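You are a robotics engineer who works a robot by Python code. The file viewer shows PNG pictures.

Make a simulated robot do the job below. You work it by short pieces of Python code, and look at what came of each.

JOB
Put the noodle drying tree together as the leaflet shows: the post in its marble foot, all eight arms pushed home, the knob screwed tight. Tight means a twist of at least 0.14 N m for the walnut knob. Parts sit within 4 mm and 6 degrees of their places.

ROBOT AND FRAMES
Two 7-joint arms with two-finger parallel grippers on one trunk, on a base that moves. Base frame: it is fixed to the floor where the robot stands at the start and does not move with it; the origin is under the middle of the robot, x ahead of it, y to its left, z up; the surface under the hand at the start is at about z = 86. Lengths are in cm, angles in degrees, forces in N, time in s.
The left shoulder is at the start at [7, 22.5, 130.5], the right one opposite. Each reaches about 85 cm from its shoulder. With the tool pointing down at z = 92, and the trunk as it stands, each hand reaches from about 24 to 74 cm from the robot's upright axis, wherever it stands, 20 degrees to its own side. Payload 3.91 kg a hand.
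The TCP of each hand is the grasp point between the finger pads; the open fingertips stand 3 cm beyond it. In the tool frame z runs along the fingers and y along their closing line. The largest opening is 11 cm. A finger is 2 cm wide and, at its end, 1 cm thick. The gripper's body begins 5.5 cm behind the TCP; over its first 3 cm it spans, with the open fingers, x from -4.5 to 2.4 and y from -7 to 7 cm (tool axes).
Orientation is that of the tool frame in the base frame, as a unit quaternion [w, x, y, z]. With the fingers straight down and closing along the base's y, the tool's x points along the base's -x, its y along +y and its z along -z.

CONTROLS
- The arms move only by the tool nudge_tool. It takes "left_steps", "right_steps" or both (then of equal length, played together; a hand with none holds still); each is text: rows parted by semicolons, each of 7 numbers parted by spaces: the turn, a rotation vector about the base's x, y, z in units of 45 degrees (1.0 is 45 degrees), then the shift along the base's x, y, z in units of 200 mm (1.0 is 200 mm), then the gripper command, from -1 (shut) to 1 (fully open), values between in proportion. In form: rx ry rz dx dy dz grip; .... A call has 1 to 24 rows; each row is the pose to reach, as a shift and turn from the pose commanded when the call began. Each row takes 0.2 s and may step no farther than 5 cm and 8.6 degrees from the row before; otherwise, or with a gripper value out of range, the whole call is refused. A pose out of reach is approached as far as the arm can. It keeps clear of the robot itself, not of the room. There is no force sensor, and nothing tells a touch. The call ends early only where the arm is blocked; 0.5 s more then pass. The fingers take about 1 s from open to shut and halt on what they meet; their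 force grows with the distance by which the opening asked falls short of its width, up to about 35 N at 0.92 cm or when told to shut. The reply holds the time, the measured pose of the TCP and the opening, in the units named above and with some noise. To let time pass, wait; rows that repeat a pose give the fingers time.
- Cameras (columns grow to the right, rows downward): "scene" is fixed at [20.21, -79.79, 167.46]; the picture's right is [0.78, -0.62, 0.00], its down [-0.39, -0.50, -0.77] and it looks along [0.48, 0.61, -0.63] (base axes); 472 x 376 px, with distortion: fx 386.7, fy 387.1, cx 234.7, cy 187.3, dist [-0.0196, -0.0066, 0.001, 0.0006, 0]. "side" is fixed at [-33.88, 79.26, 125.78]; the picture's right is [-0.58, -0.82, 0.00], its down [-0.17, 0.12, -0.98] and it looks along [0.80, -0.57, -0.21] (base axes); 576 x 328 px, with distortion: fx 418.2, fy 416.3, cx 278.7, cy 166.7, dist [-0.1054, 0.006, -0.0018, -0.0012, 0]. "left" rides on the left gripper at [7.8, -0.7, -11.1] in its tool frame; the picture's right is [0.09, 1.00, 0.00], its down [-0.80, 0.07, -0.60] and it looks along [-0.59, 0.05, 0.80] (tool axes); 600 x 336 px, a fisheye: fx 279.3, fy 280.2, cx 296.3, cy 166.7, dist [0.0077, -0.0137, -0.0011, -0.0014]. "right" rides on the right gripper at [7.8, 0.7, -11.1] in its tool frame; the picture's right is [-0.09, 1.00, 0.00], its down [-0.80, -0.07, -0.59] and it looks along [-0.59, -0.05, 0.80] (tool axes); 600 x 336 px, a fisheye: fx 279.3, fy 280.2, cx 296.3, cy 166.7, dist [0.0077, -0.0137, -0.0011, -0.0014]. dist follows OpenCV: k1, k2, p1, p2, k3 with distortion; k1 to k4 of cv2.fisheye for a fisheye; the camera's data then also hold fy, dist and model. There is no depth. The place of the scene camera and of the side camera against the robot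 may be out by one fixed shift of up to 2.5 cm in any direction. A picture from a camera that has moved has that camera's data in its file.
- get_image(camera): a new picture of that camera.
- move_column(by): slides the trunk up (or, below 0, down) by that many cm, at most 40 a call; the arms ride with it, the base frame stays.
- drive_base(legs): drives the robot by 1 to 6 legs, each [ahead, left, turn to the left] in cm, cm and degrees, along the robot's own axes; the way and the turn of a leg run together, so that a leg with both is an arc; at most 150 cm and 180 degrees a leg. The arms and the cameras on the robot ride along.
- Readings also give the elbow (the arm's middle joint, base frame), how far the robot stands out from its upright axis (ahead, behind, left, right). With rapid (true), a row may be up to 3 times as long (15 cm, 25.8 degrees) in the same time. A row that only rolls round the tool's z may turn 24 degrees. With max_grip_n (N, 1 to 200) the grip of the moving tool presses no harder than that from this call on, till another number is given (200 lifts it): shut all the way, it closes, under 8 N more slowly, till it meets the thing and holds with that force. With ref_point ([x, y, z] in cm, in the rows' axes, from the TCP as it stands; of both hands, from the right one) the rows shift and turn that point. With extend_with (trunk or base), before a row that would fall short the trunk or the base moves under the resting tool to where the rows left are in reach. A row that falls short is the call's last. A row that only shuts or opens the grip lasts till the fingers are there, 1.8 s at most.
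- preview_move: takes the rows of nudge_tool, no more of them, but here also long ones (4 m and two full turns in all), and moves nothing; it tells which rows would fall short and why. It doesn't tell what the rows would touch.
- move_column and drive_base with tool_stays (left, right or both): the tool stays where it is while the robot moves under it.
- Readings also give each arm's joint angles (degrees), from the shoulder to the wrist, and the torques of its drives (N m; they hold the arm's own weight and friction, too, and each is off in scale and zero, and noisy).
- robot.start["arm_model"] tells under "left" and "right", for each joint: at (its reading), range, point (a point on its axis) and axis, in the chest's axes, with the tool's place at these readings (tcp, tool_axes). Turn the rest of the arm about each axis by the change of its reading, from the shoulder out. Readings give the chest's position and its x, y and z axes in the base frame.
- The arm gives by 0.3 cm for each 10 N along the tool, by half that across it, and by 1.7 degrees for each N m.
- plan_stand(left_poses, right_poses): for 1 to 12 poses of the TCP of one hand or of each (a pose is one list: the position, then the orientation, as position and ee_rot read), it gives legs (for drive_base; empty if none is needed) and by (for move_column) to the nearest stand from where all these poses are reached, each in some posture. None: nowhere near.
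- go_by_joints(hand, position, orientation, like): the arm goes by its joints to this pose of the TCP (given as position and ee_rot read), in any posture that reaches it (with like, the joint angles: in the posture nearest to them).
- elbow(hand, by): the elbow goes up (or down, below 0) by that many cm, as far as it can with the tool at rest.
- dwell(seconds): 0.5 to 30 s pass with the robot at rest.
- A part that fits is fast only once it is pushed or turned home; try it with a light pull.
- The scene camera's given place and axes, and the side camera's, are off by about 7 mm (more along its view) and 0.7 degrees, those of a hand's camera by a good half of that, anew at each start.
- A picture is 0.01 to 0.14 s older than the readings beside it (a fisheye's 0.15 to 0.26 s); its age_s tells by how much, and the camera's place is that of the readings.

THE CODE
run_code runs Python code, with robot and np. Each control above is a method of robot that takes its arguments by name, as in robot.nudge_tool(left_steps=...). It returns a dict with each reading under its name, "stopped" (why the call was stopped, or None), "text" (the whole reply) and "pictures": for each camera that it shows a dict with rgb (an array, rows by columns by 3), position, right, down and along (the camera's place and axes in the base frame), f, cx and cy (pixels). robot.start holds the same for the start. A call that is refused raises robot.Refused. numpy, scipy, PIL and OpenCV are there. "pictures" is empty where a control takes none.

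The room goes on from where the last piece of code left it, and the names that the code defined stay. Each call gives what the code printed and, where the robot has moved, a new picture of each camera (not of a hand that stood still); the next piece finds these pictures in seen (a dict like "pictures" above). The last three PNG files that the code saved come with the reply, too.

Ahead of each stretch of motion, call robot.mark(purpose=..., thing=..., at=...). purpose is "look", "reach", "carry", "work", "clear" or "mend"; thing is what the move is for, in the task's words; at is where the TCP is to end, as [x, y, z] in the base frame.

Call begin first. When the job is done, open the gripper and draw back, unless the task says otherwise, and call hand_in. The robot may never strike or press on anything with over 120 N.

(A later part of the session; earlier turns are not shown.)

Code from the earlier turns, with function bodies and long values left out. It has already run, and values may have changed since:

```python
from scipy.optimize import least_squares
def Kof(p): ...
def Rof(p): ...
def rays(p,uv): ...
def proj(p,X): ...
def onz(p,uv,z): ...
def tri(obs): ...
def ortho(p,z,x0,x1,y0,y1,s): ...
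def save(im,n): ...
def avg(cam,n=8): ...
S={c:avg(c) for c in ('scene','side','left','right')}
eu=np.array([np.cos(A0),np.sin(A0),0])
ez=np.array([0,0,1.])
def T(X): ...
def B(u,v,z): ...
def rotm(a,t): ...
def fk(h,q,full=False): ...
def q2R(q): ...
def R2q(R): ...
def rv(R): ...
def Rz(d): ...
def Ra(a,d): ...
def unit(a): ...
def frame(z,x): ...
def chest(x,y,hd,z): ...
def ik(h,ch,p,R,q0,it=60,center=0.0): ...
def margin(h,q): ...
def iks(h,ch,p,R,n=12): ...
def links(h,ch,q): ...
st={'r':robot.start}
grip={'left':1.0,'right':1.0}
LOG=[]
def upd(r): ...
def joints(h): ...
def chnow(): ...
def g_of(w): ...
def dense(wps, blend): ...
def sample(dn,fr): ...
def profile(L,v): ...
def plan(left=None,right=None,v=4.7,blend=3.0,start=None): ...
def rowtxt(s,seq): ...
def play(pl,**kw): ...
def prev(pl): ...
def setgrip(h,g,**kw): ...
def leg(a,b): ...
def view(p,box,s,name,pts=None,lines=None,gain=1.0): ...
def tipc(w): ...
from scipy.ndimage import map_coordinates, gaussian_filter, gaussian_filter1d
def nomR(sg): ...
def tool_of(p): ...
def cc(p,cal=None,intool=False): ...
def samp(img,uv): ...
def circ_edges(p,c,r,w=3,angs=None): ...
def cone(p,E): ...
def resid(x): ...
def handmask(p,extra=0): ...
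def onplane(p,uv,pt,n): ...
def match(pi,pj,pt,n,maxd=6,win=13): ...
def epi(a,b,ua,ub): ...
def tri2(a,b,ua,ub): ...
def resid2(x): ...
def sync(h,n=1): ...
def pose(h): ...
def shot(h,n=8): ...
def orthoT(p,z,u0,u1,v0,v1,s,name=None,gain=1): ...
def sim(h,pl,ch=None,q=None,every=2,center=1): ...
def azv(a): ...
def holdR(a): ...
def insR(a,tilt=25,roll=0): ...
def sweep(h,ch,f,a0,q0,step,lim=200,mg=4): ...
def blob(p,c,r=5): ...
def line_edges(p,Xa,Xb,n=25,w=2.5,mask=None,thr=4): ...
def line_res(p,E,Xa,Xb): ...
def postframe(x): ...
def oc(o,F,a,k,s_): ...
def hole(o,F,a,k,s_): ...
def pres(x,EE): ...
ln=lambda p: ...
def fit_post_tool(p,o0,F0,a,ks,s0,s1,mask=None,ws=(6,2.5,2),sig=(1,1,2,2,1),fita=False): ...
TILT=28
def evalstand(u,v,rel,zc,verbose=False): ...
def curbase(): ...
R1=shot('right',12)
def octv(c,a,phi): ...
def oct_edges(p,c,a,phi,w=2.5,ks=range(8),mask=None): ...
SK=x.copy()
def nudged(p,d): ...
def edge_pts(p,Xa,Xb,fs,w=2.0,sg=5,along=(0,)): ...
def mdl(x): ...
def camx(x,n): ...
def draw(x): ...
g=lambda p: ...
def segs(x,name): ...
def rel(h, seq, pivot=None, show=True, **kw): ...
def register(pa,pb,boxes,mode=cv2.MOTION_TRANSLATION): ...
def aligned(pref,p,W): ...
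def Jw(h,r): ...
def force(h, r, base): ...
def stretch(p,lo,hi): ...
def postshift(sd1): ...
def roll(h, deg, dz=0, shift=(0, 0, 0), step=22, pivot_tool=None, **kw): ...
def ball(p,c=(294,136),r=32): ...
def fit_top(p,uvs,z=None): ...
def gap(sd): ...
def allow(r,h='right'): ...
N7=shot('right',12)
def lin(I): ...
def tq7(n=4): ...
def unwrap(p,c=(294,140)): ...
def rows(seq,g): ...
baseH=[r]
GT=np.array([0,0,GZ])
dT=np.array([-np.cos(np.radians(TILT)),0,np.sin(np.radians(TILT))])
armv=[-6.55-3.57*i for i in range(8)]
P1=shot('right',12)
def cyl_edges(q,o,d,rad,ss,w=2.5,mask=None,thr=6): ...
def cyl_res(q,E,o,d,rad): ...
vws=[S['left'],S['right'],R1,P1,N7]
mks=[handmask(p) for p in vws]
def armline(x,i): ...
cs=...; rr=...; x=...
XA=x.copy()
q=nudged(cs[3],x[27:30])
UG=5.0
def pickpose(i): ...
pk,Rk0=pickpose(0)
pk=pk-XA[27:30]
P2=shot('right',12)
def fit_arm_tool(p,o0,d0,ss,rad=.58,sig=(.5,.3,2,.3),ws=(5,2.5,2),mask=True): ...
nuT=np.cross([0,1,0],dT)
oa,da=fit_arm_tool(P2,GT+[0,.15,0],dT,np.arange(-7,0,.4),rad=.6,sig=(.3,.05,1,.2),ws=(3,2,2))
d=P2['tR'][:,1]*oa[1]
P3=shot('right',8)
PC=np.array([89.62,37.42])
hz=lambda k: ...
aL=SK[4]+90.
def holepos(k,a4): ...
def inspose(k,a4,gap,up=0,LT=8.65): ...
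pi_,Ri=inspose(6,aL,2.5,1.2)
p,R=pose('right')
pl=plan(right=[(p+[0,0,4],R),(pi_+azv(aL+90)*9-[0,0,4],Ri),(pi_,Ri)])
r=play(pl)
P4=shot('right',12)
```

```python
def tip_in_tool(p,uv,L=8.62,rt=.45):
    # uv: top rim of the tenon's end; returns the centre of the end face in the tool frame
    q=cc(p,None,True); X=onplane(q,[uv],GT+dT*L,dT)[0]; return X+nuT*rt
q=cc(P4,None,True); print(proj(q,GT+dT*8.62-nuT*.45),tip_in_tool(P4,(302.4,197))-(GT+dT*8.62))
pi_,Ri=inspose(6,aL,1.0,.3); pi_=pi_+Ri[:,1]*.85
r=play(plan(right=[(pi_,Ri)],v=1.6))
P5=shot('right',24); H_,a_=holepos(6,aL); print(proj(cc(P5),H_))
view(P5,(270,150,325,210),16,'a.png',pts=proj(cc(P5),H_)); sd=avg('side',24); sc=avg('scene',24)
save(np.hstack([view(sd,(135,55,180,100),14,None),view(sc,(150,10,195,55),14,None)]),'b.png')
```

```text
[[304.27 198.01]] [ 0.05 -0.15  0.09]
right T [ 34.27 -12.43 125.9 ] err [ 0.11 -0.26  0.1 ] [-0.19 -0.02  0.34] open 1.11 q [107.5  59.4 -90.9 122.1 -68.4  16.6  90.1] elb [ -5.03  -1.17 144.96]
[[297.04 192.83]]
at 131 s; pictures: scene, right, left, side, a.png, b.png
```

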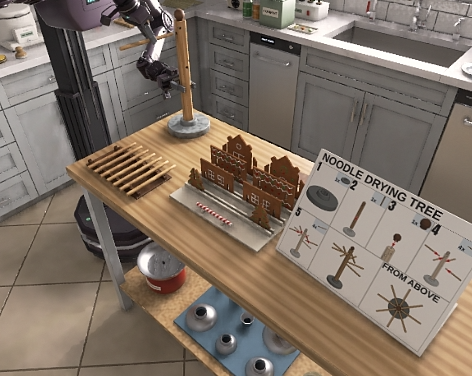

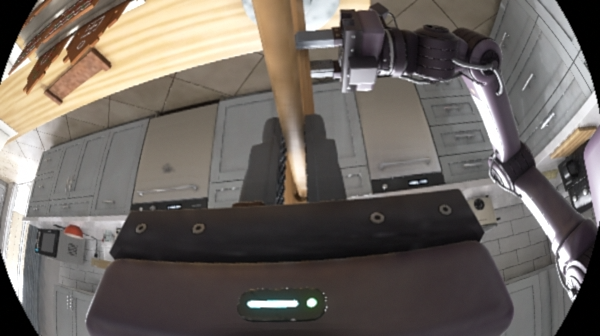

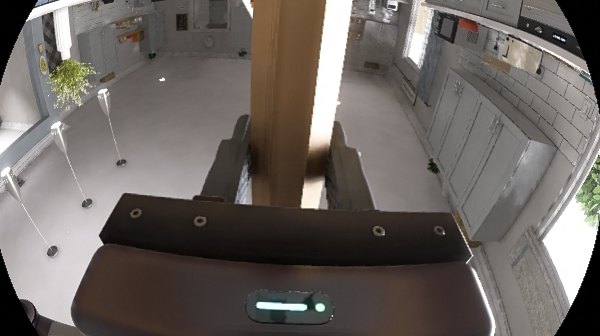

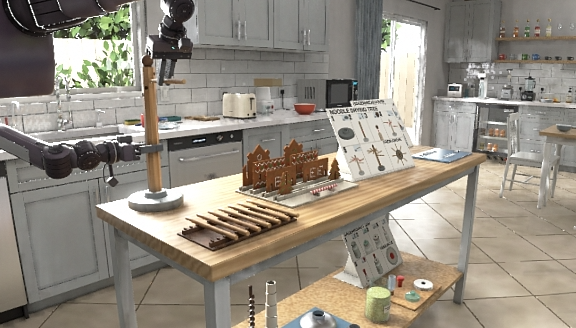

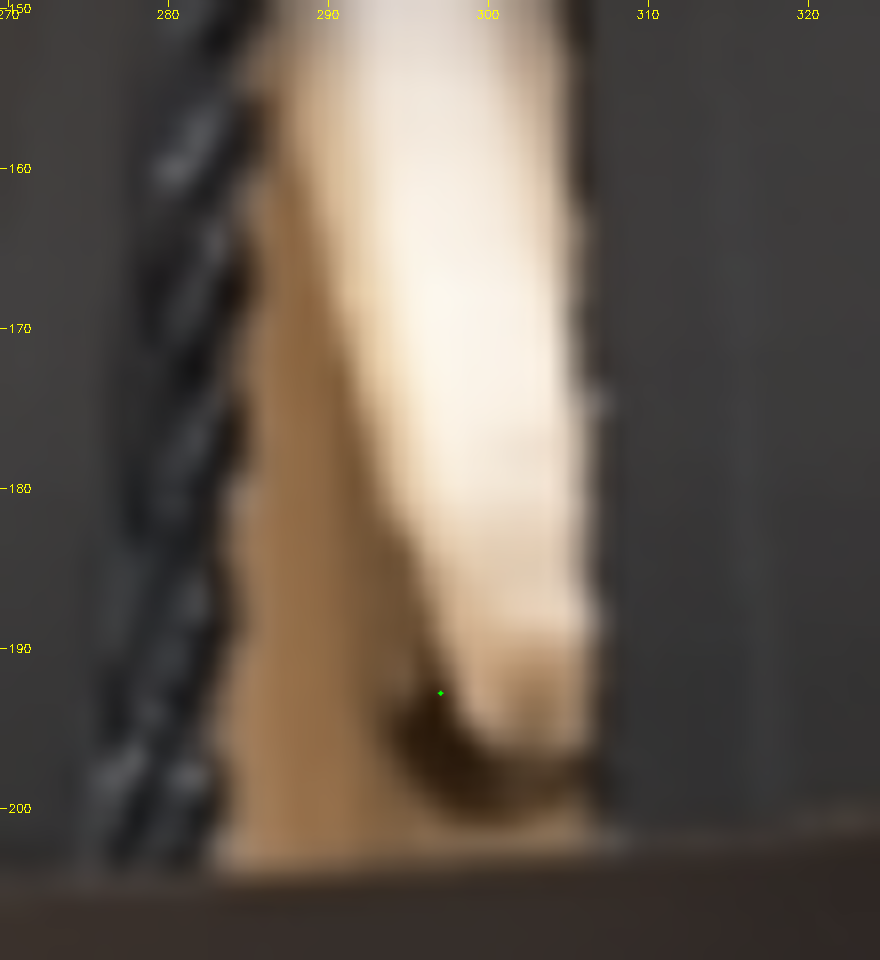

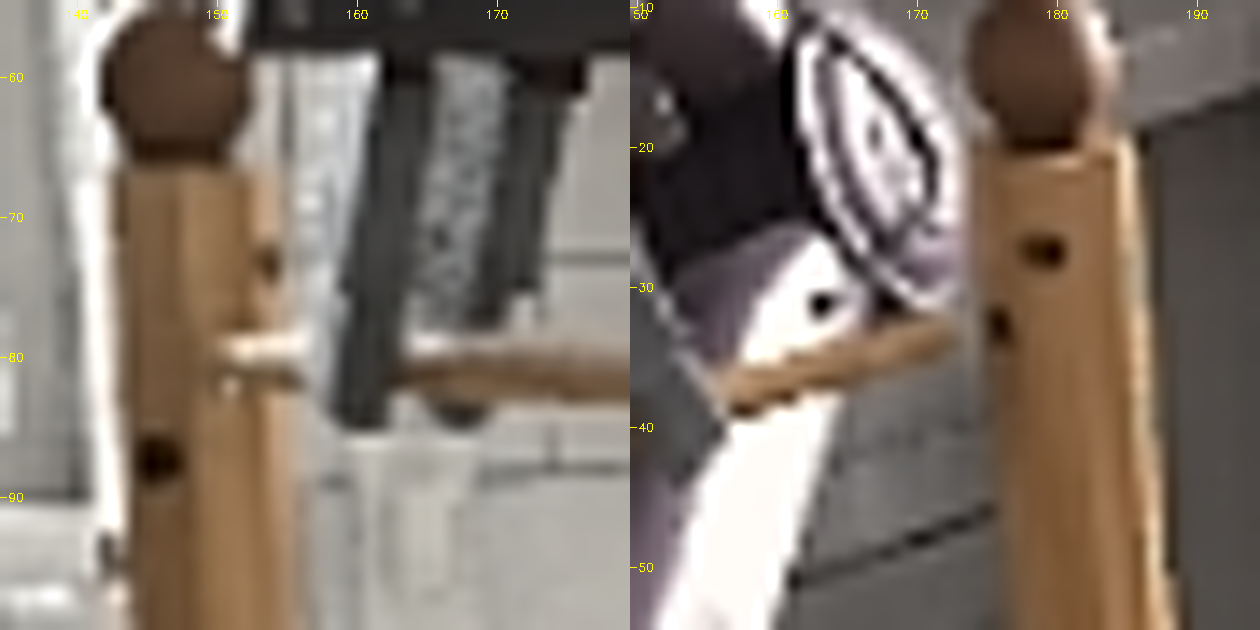

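```python
def armaxes():
    p,R=pose('right'); d=R@dT; d[2]=0; d=unit(d); return d,np.cross(ez,d)*-1 if (np.cross(ez,d)*-1)@R[:,1]>0 else np.cross(ez,d)
def step(fw,side,up,n=2,**kw):
    d,y=armaxes(); v=d*fw+y*side+ez*up; return rel('right',[(v*(i+1)/n,[0,0,0]) for i in range(n)],**kw)
baseA=LOG[-2:]
r=step(.75,-.24,-.05); baseA.append(r)
P6=shot('right',24); sc=avg('scene',24); sd=avg('side',24)
view(P6,(275,170,320,210),18,'a.png'); save(np.hstack([view(sd,(135,55,180,100),12,None),view(sc,(150,10,195,55),12,None)]),'b.png')
```

```text
right moved [ 0.76 -0.01 -0.1 ] [-0.1  -0.08 -0.03] asked [ 0.77 -0.18 -0.05] pos [77.85, 37.11, 125.7] open 1.11 tq [13.25, -1.37, 8.42, -3.29, 1.06, 0.14, -0.08] None
at 132 s; pictures: scene, right, left, side, a.png, b.png
```

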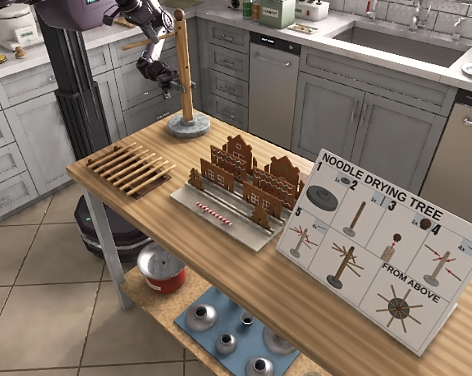

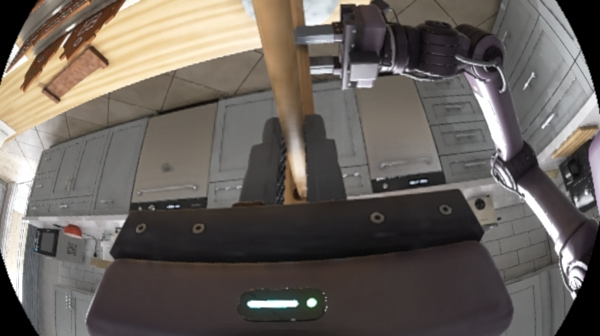

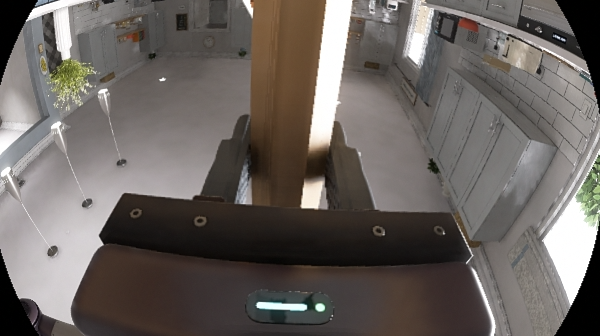

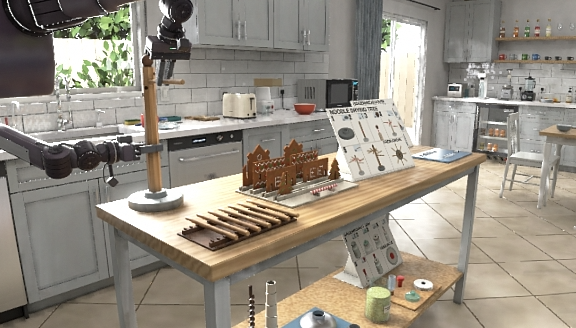

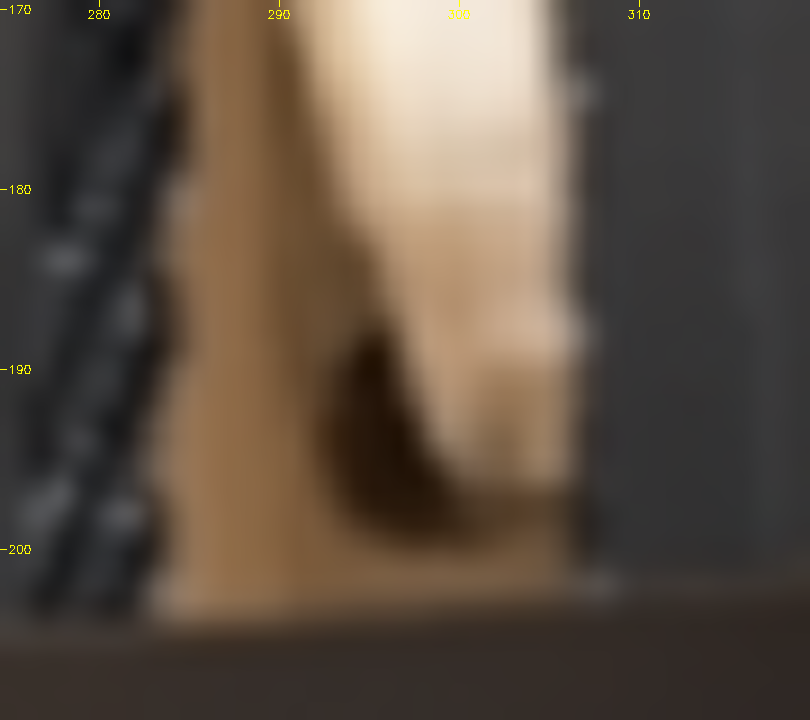

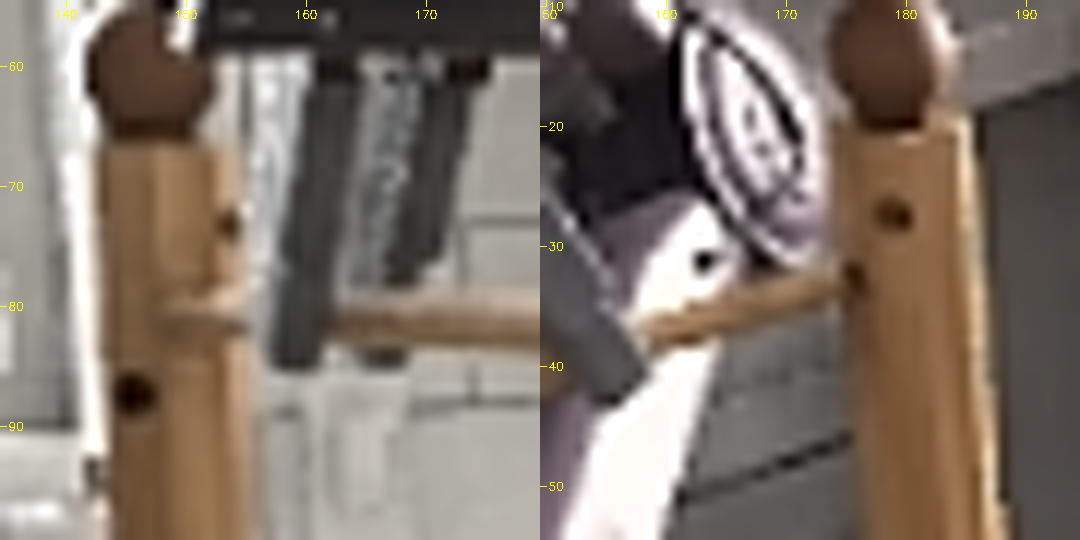

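```python
r=step(0,-.36,.05,n=1); baseA.append(r)
P7=shot('right',24); view(P7,(275,170,320,210),18,'a.png');
```

```text
right moved [-0.02 -0.48  0.04] [ 0.15  0.01 -0.06] asked [ 0.03 -0.36  0.05] pos [78.04, 36.66, 125.83] open 1.11 tq [14.27, -0.41, 8.35, -2.74, 0.84, 0.06, 0.06] None
at 133 s; pictures: scene, right, side, a.png
```

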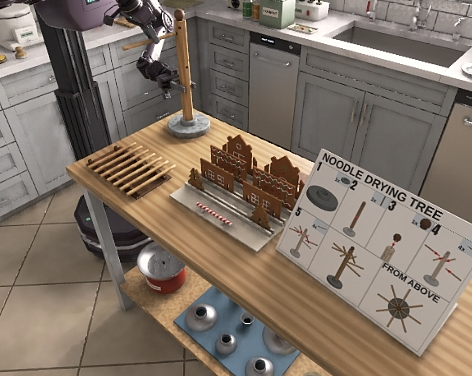

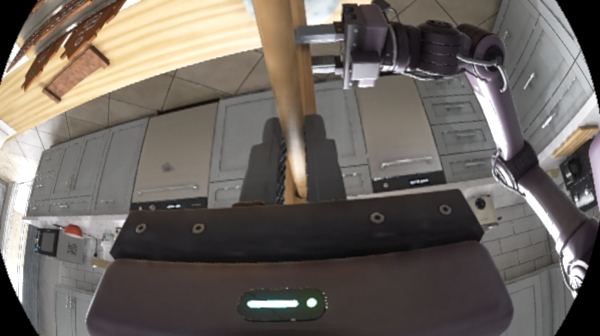

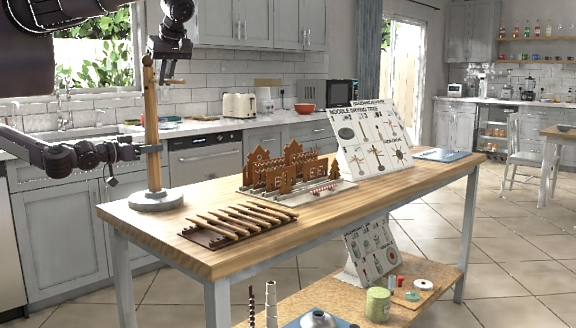

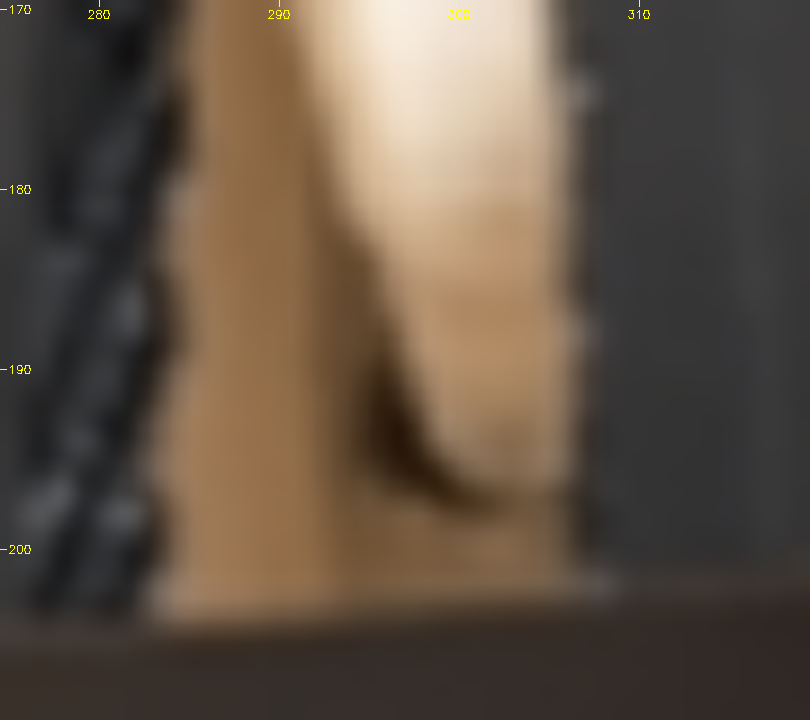

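```python
robot.mark(purpose='work',thing='arm 1',at=inspose(6,aL,-2.9)[0].round(1).tolist())
d,y=armaxes(); v=y*-.15+ez*-.04
r=rel('right',[(v,[0,0,0]),(v+d*.35,[0,0,0]),(v+d*.8,[0,0,0])]); f=force('right',r,baseA); print('push',f[:3]@d,f)
P8=shot('right',24); sc=avg('scene',24); save(np.hstack([view(P8,(275,170,320,210),14,None),view(sc,(155,15,195,55),14,None)]),'a.png')
```

```text
right moved [ 0.84  0.12 -0.06] [ 0.04 -0.03 -0.19] asked [ 0.81 -0.08 -0.04] pos [78.78, 36.64, 125.73] open 1.11 tq [13.06, 0.58, 7.84, -3.07, 1.09, -0.18, 0.02] None
push -0.5619099034559679 [-0.42 -1.71 -0.73  0.11 -0.27  0.03]
at 134 s; pictures: scene, right, left, side, a.png
```

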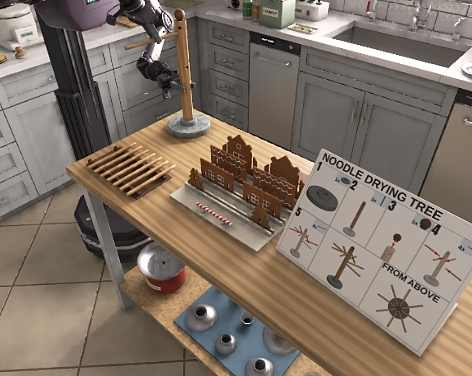

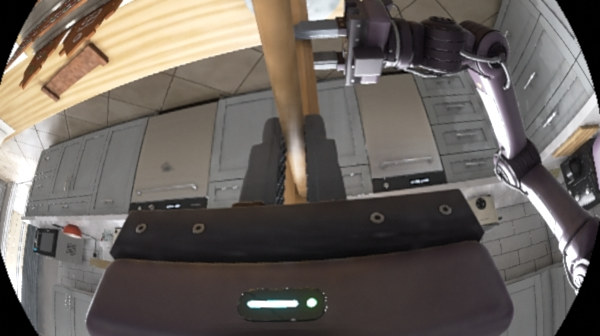

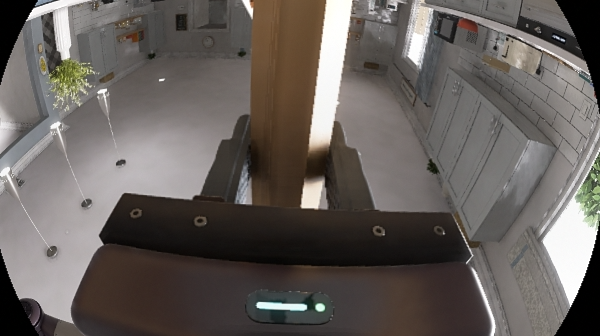

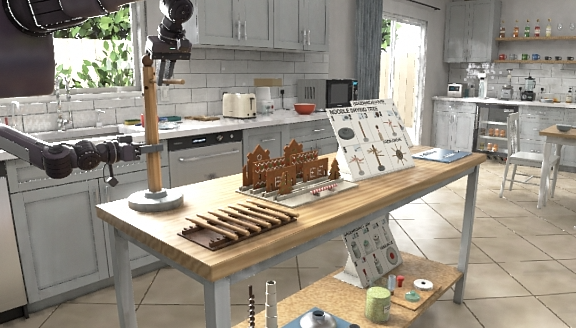

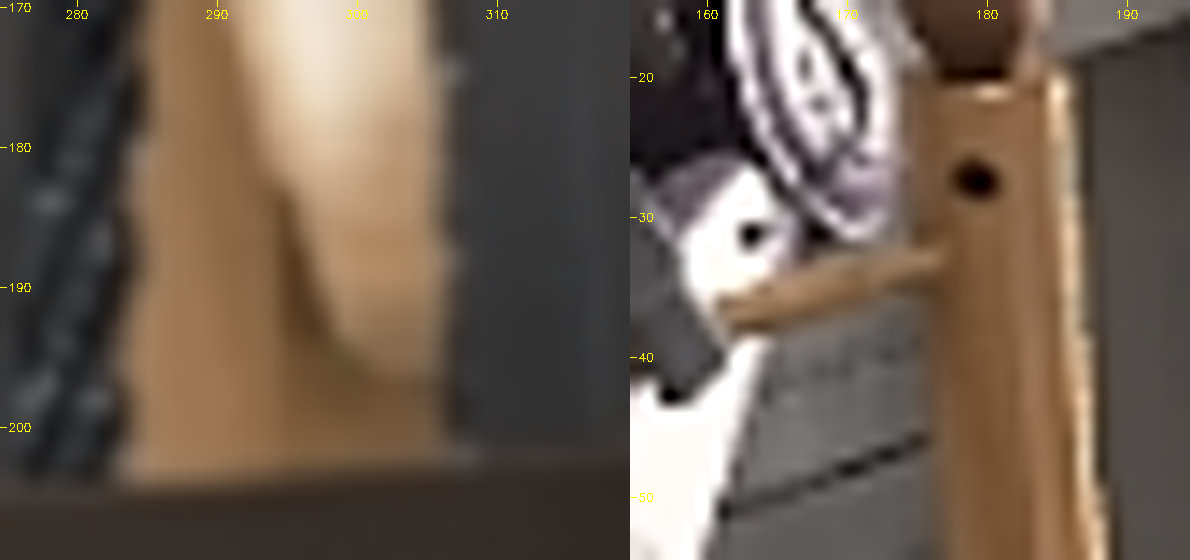

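```python
r=step(.7,0,0); f=force('right',r,baseA); print('push',f[:3]@d,f,'left',force('left',r,baseH))
P9=shot('right',24); sc=avg('scene',24); save(np.hstack([view(P9,(275,170,320,210),14,None),view(sc,(155,15,195,55),14,None)]),'a.png')
```

```text
right moved [ 0.67 -0.02  0.04] [0.03 0.17 0.04] asked [0.7  0.06 0.  ] pos [79.47, 36.74, 125.73] open 1.11 tq [12.97, 0.19, 8.27, -2.68, 0.98, -0.22, 0.12] None
push -0.4451404604673552 [-0.42 -0.35 -0.06 -0.09 -0.12 -0.18] left [-1.01 -2.38 -1.33  0.02  0.02 -0.01]
at 135 s; pictures: scene, right, left, side, a.png
```

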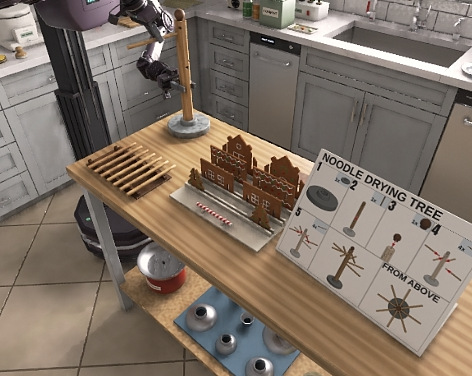

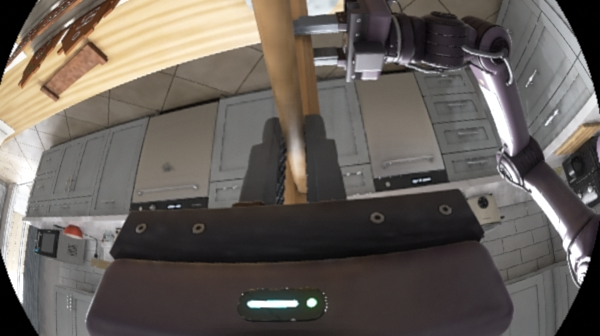

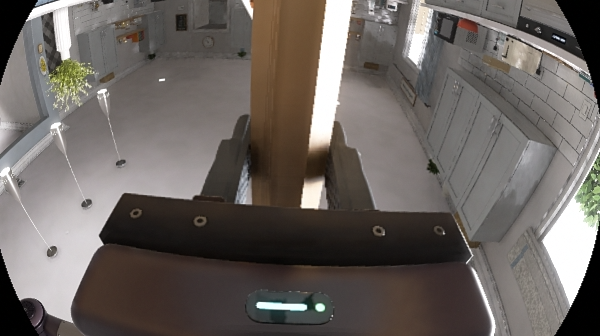

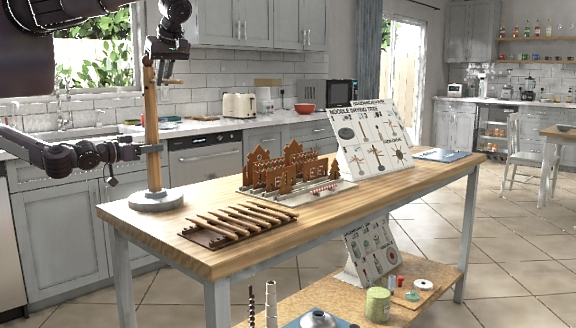

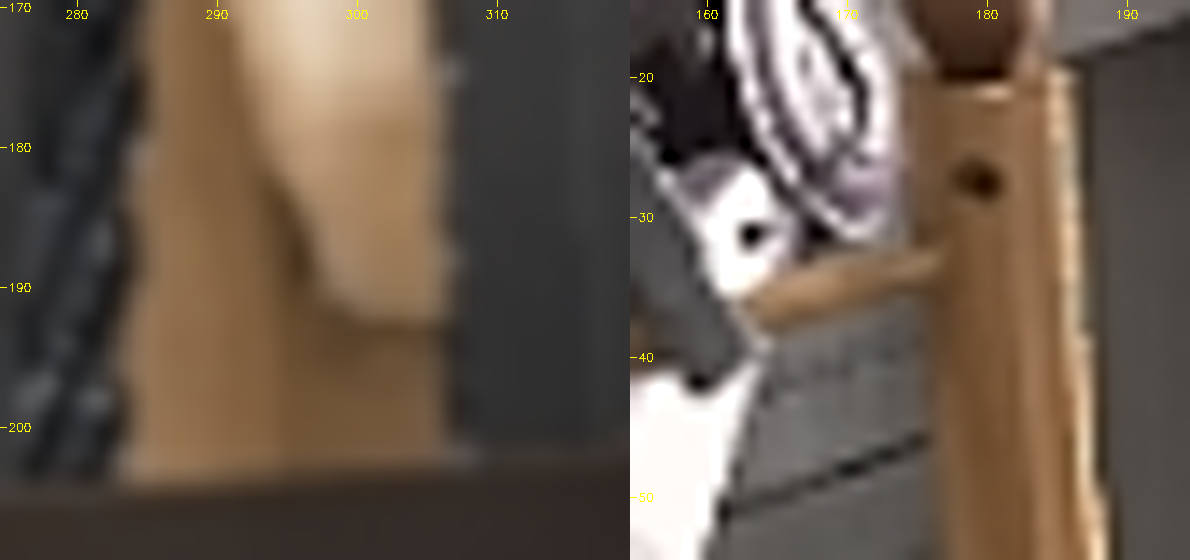

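```python
def tcp(h='right'): return (pose(h)[0]+np.array(st['r'][h+'_position']))/2
p00=tcp(); sc0=avg('scene',24); tot=0
for stp in (1.2,.5,.4,.4,.4,.3,.3):
    r=step(stp,0,0,show=False); tot+=stp; f=force('right',r,baseA); sc=avg('scene',16)
    print('cmd %.1f'%tot,'adv %.2f'%((tcp()-p00)@d),'push %.1f'%(f[:3]@d),f[:3],'left',force('left',r,baseH)[:3],'post top shift',register(sc0,sc,[(172,5,190,30)])[:,2]*.33)
    if f[:3]@d>12 or r['stopped']: break
P10=shot('right',24); save(np.hstack([view(P10,(275,165,320,205),14,None),view(sc,(155,15,195,55),14,None)]),'a.png')
```

```text
cmd 1.2 adv 1.20 push -1.3 [-1.29 -0.52  2.15] left [-1.55 -3.34 -3.28] post top shift [ 0.03 -0.01]
cmd 1.7 adv 1.63 push -0.3 [-0.23 -0.44 -0.76] left [-0.95 -1.96 -1.34] post top shift [ 0.07 -0.02]
cmd 2.1 adv 1.99 push 0.4 [ 0.47 -0.33  1.2 ] left [-3.04 -2.5  -0.83] post top shift [ 0.11 -0.08]
cmd 2.5 adv 2.14 push 5.6 [ 5.59  0.51 -1.79] left [-6.36 -2.81 -1.09] post top shift [ 0.24 -0.17]
cmd 2.9 adv 2.41 push 9.2 [ 9.16  1.23 -0.84] left [-8.29 -5.36 -1.5 ] post top shift [ 0.54 -0.21]
cmd 3.2 adv 2.71 push 9.1 [ 9.08  0.32 -2.06] left [-11.08  -4.15  -1.06] post top shift [ 0.94 -0.31]
cmd 3.5 adv 2.93 push 13.2 [13.23 -0.21 -2.21] left [-11.56  -5.18  -2.22] post top shift [ 1.07 -0.32]
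at 140 s; pictures: scene, right, left, side, a.png
```

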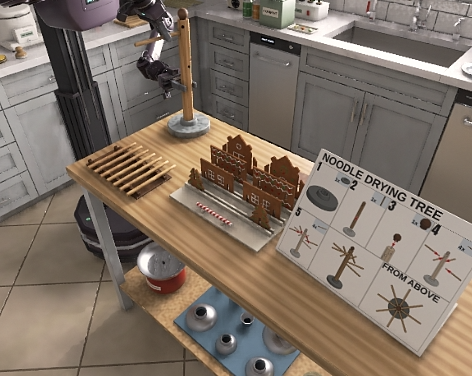

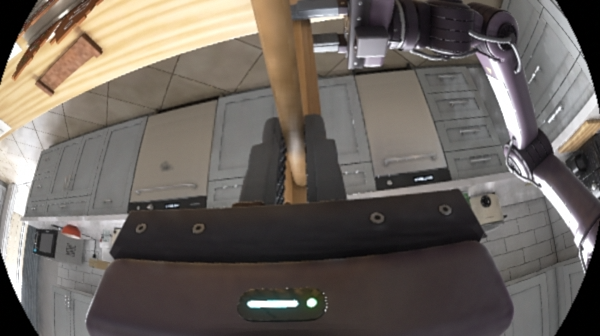

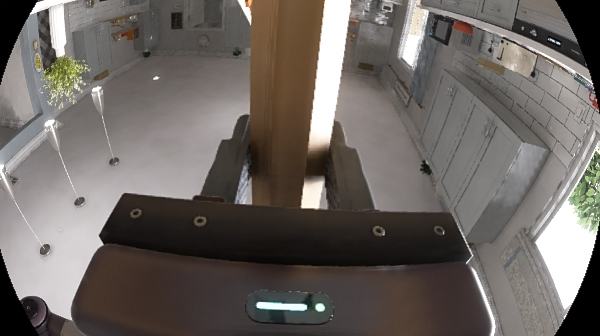

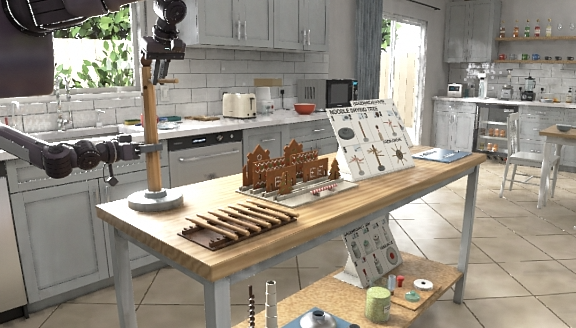

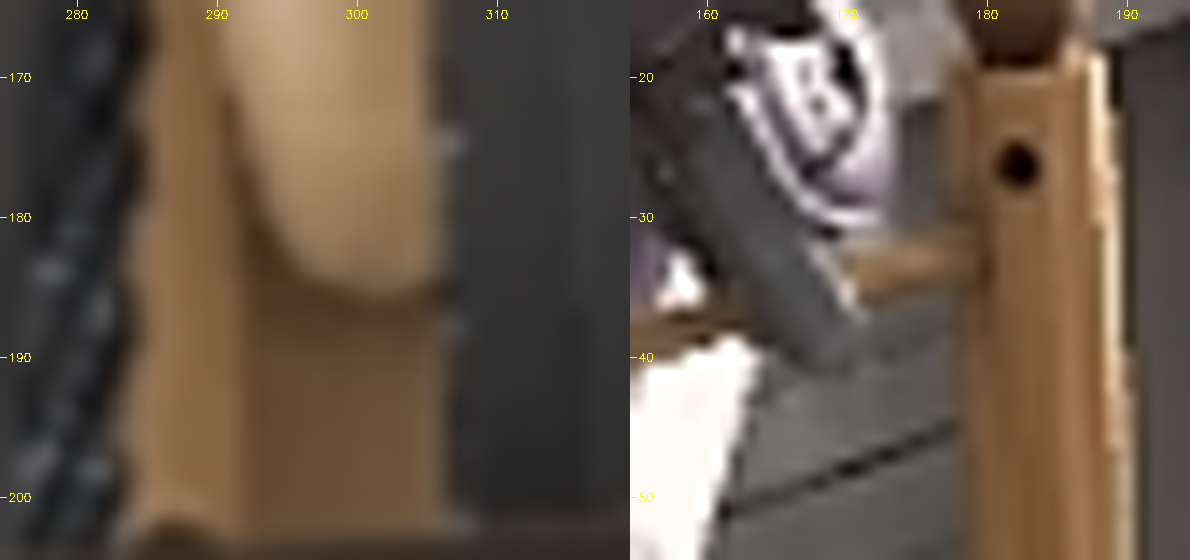

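```python
for stp in (-1.5,-.4):
    r=step(stp,0,0,show=False); tot+=stp; f=force('right',r,baseA); sc=avg('scene',16)
    print('cmd %.1f'%tot,'adv %.2f'%((tcp()-p00)@d),'push %.1f'%(f[:3]@d),f[:3],'left',force('left',r,baseH)[:3],'post top shift',register(sc0,sc,[(172,5,190,30)])[:,2]*.33)
P11=shot('right',24); save(np.hstack([view(P11,(275,165,320,205),14,None),view(sc,(155,15,195,55),14,None)]),'a.png')
```

```text
cmd 2.0 adv 1.98 push 0.9 [ 1.06 -1.6  -0.93] left [-2.42 -3.68 -1.15] post top shift [ 0.15 -0.08]
cmd 1.6 adv 1.61 push -2.6 [-2.66  0.33 -0.96] left [-0.31 -2.99 -0.37] post top shift [-0.04  0.03]
at 142 s; pictures: scene, right, left, side, a.png
```

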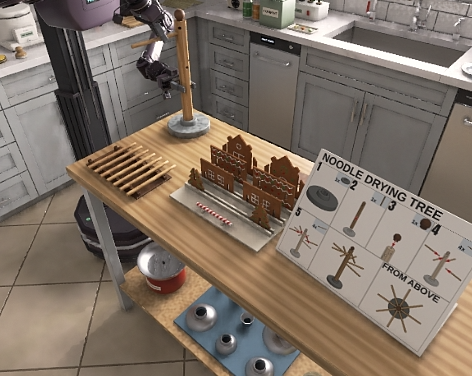

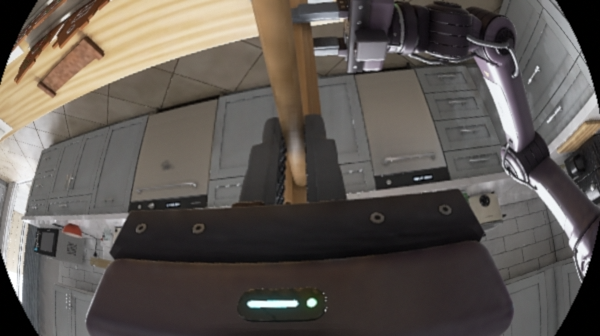

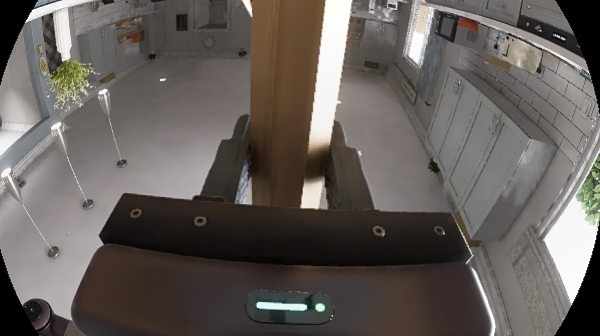

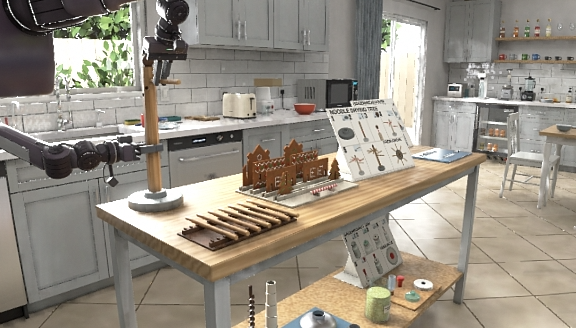

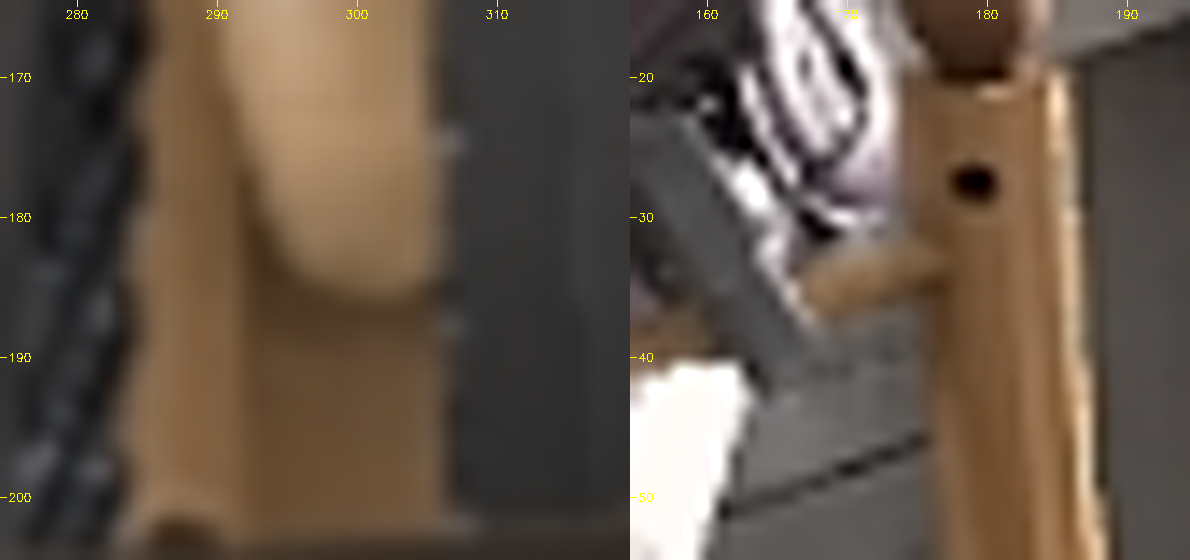

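```python
for stp in (-.4,):
    r=step(stp,0,0,show=False); tot+=stp; f=force('right',r,baseA); sc=avg('scene',16)
    print('cmd %.1f'%tot,'adv %.2f'%((tcp()-p00)@d),'push %.1f'%(f[:3]@d),f[:3],'left',force('left',r,baseH)[:3],'post top shift',register(sc0,sc,[(172,5,190,30)])[:,2]*.33)
P12=shot('right',24); save(np.hstack([view(p_,(275,170,315,207),12,None,gain=1.3) for p_ in (P10,P11,P12)]),'a.png')
```

```text
cmd 1.2 adv 1.16 push -1.5 [-1.6   1.49  2.25] left [-0.96 -3.2  -0.81] post top shift [0.03 0.01]
at 142 s; pictures: scene, right, left, side, a.png
```

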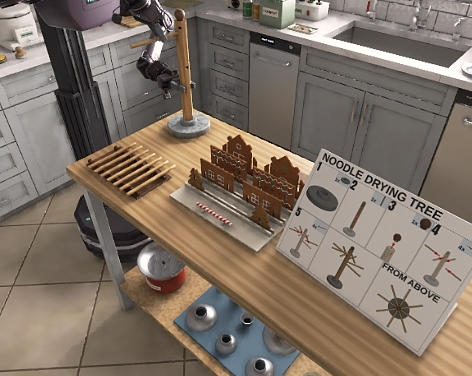

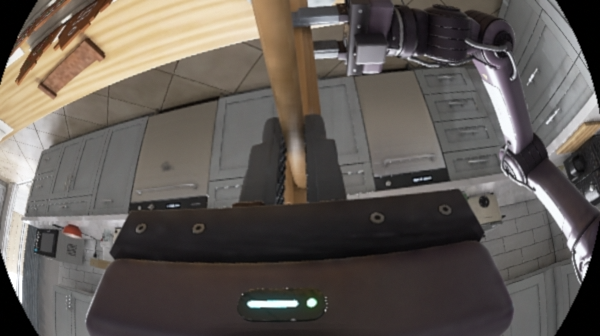

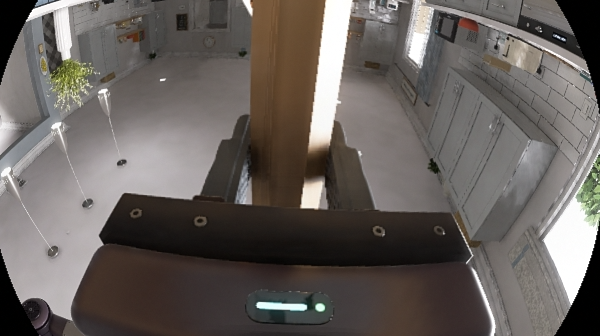

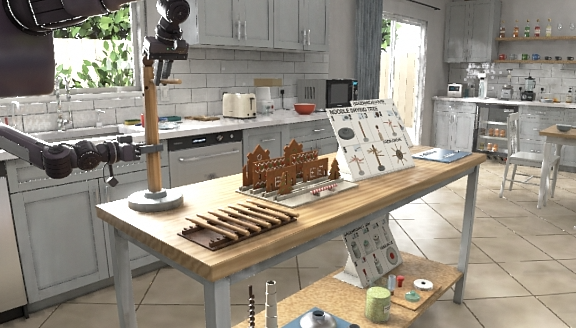

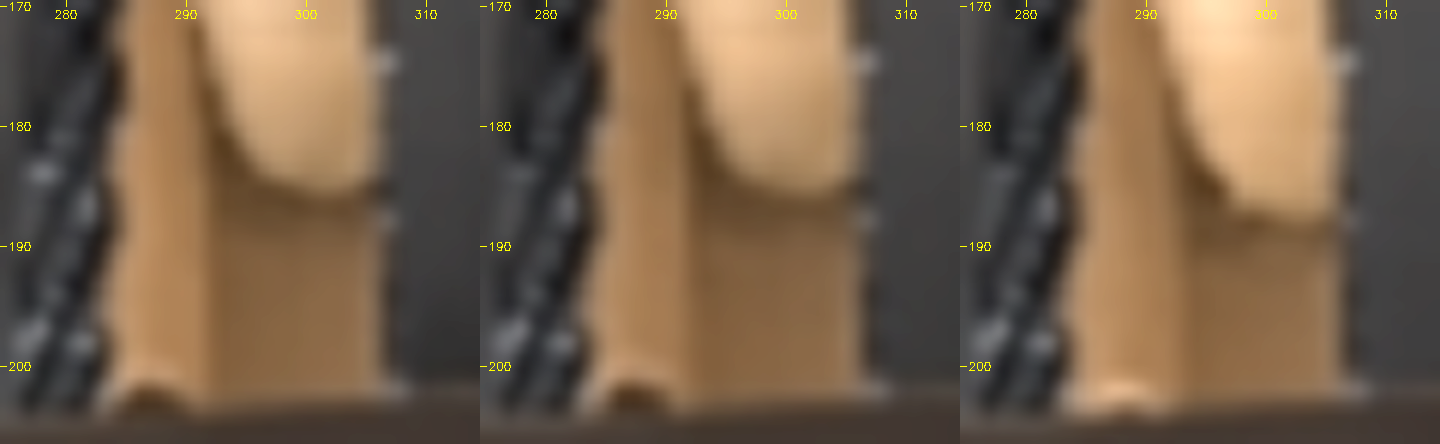

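```python
def both(seqR,seqL,**kw):
    r=upd(robot.nudge_tool(left_steps=rows(seqL,grip['left']),right_steps=rows(seqR,grip['right']),**kw))
    if r['stopped']: print('STOPPED',r['stopped'])
    return r
def report(tag,r):
    f=force('right',r,baseA); sc=avg('scene',16)
    print(tag,'adv %.2f'%((tcp()-p00)@d),'push %.1f'%(f[:3]@d),f[:3],'left',force('left',r,baseH)[:3],'post top',register(sc0,sc,[(172,5,190,30)])[:,2]*.33,'foot',register(sc0,sc,[(165,118,212,140)])[:,2]*.35); return sc
Z=np.zeros(3)
r=both([d*.4,d*.75,d*1.1,d*1.45],[Z,-ez*.4,-ez*.6-d*.4,-ez*.6-d*.85]); report('push1',r); Q1=shot('right',24)
r=both([d*.2,d*.4],[-d*.3,-d*.6]); sc=report('push2',r); Q2=shot('right',24)
save(np.hstack([view(p_,(275,170,315,207),12,None,gain=1.3) for p_ in (P10,Q1,Q2)]),'a.png')
```

```text
push1 adv 2.32 push 13.0 [13.02  0.87 -2.67] left [-21.52  -8.76 -13.7 ] post top [ 0.56 -0.19] foot [-0.01 -0.02]
push2 adv 2.47 push 19.4 [19.22  2.69 -1.58] left [-33.68 -11.25 -11.33] post top [ 0.78 -0.14] foot [-0.02 -0.02]
at 144 s; pictures: scene, right, left, side, a.png
```

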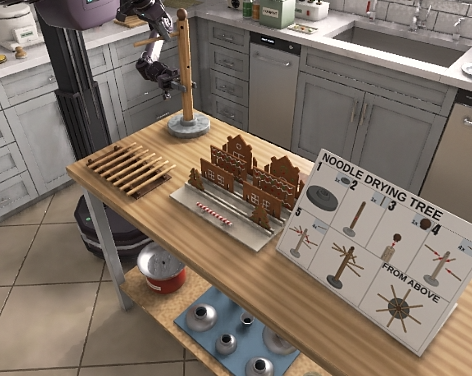

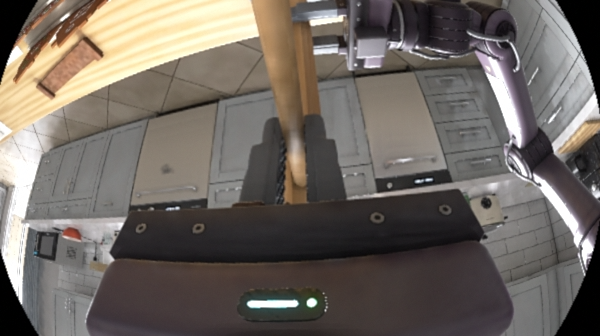

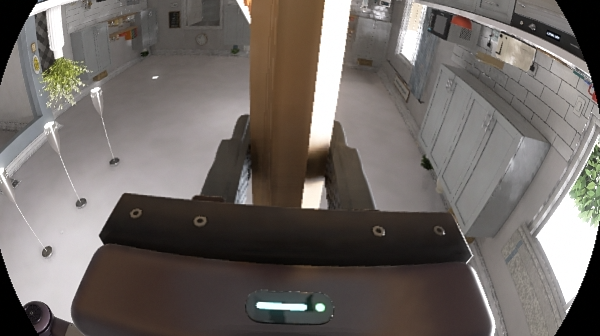

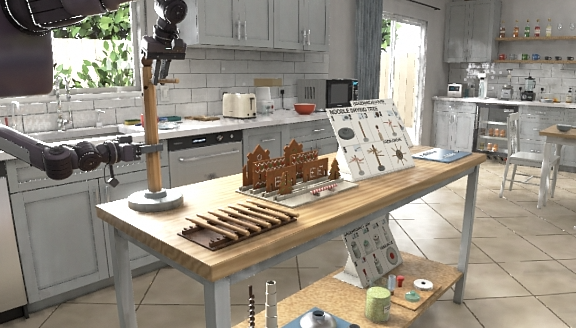

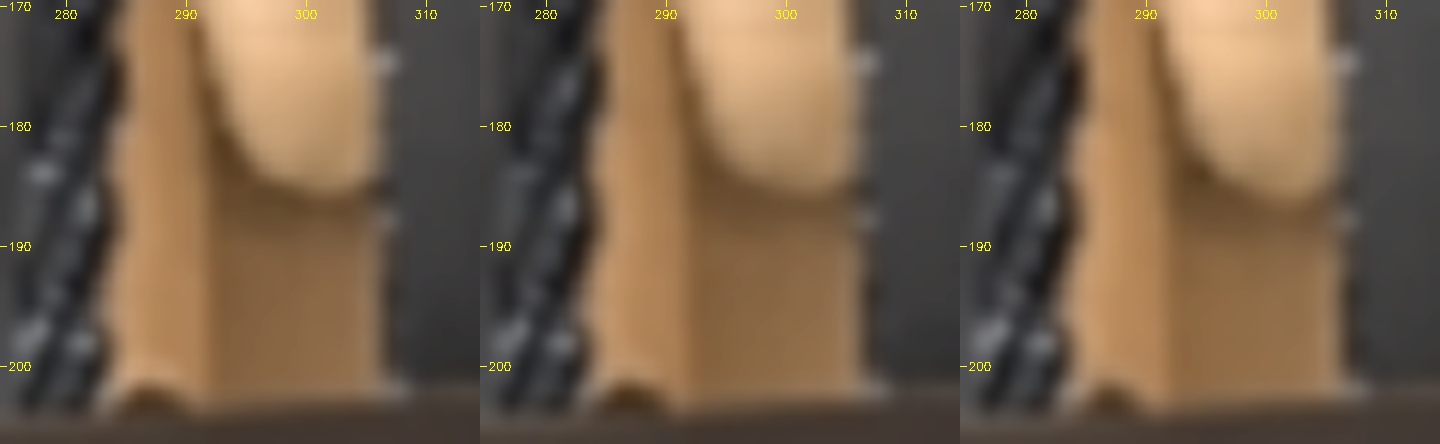

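```python
r=both([-d*.4,-d*.8,-d*1.1],[d*.55,d*1.05+ez*.2,d*1.45+ez*.55]); report('rest',r); Qs=[shot('right',24)]
for i in range(2):
    r=step(-.3,0,0,n=1,show=False); report('pull',r); Qs.append(shot('right',24))
save(np.hstack([view(p_,(275,170,315,207),12,None,gain=1.3) for p_ in Qs]),'a.png')
```

```text
rest adv 1.93 push 1.0 [0.92 1.47 1.93] left [-4.85 -5.85 -1.09] post top [ 0.21 -0.05] foot [-0.01 -0.03]
pull adv 1.72 push -0.2 [-0.23 -0.18  0.74] left [-1.69 -2.36  2.31] post top [0.11 0.05] foot [-0.02 -0.03]
pull adv 1.28 push -0.5 [-0.56  1.21  1.43] left [-0.97 -3.01  1.66] post top [0.09 0.05] foot [-0.02 -0.02]
at 147 s; pictures: scene, right, left, side, a.png
```

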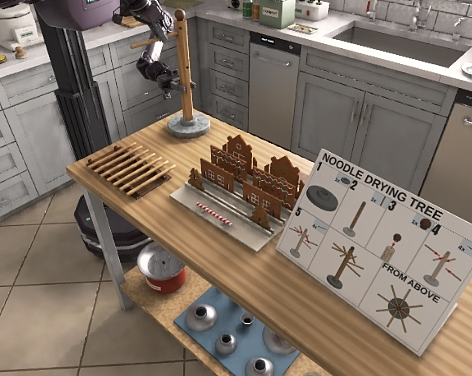

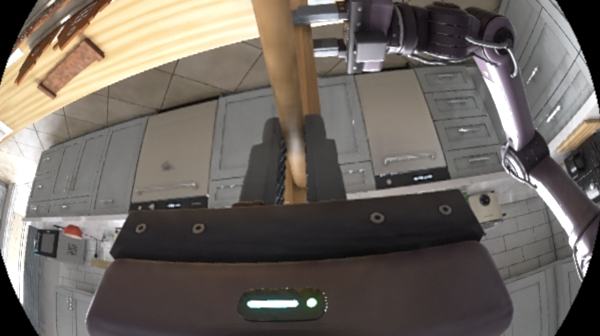

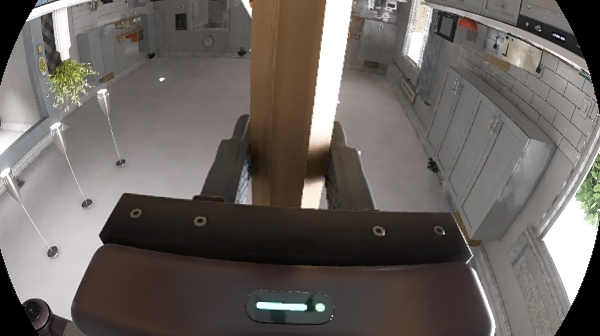

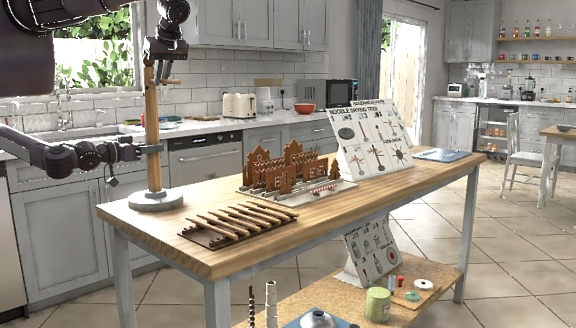

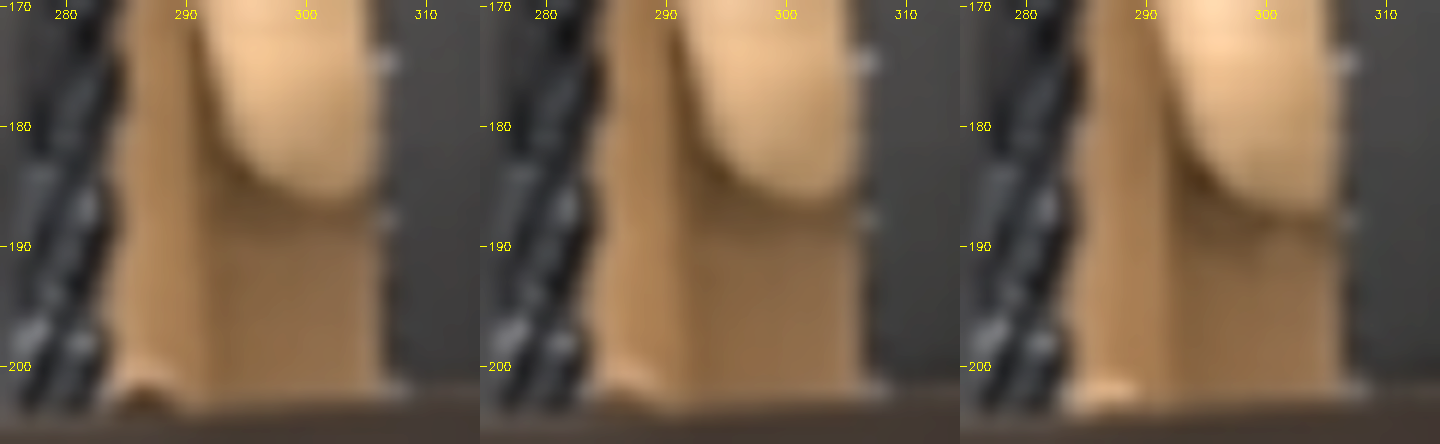

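```python
# right command now 1.35; contact at about 1.95
r=both([d*.6,d*1.1,d*1.6,d*2.1],[Z,-ez*.4-d*.4,-ez*.7-d*1.1,-ez*.7-d*1.9]); report('push',r); Qs=[shot('right',24)]
r=both([-d*.5,-d*1.0,-d*1.45],[d*.7,d*1.35+ez*.2,d*1.9+ez*.6]); report('rest',r); Qs.append(shot('right',24))
save(np.hstack([view(p_,(275,170,315,207),12,None,gain=1.3) for p_ in Qs]),'a.png')
```

```text
Traceback (most recent call last):
  File "code81", line 3, in <module>
    r=both([d*.6,d*1.1,d*1.6,d*2.1],[Z,-ez*.4-d*.4,-ez*.7-d*1.1,-ez*.7-d*1.9]); report('push',r); Qs=[shot('right',24)]
                                                                                ~~~~~~^^^^^^^^^^
  File "code79", line 8, in report
    print(tag,'adv %.2f'%((tcp()-p00)@d),'push %.1f'%(f[:3]@d),f[:3],'left',force('left',r,baseH)[:3],'post top',register(sc0,sc,[(172,5,190,30)])[:,2]*.33,'foot',register(sc0,sc,[(165,118,212,140)])[:,2]*.35); return sc
                                                                                                                 ~~~~~~~~^^^^^^^^^^^^^^^^^^^^^^^^^
  File "code41", line 6, in register
    W=np.eye(2,3,dtype=np.float32); cv2.findTransformECC(hp(pa),hp(pb),W,mode,(3,100,1e-6),m,1); return W
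                                    ~~~~~~~~~~~~~~~~~~~~^^^^^^^^^^^^^^^^^^^^^^^^^^^^^^^^^^^^^^^
cv2.error: OpenCV(4.12.0) /io/opencv/modules/video/src/ecc.cpp:589: error: (-7:Iterations do not converge) The algorithm stopped before its convergence. The correlation is going to be minimized. Images may be uncorrelated or non-overlapped in function 'findTransformECC'
at 148 s; pictures: scene, right, left, side
```

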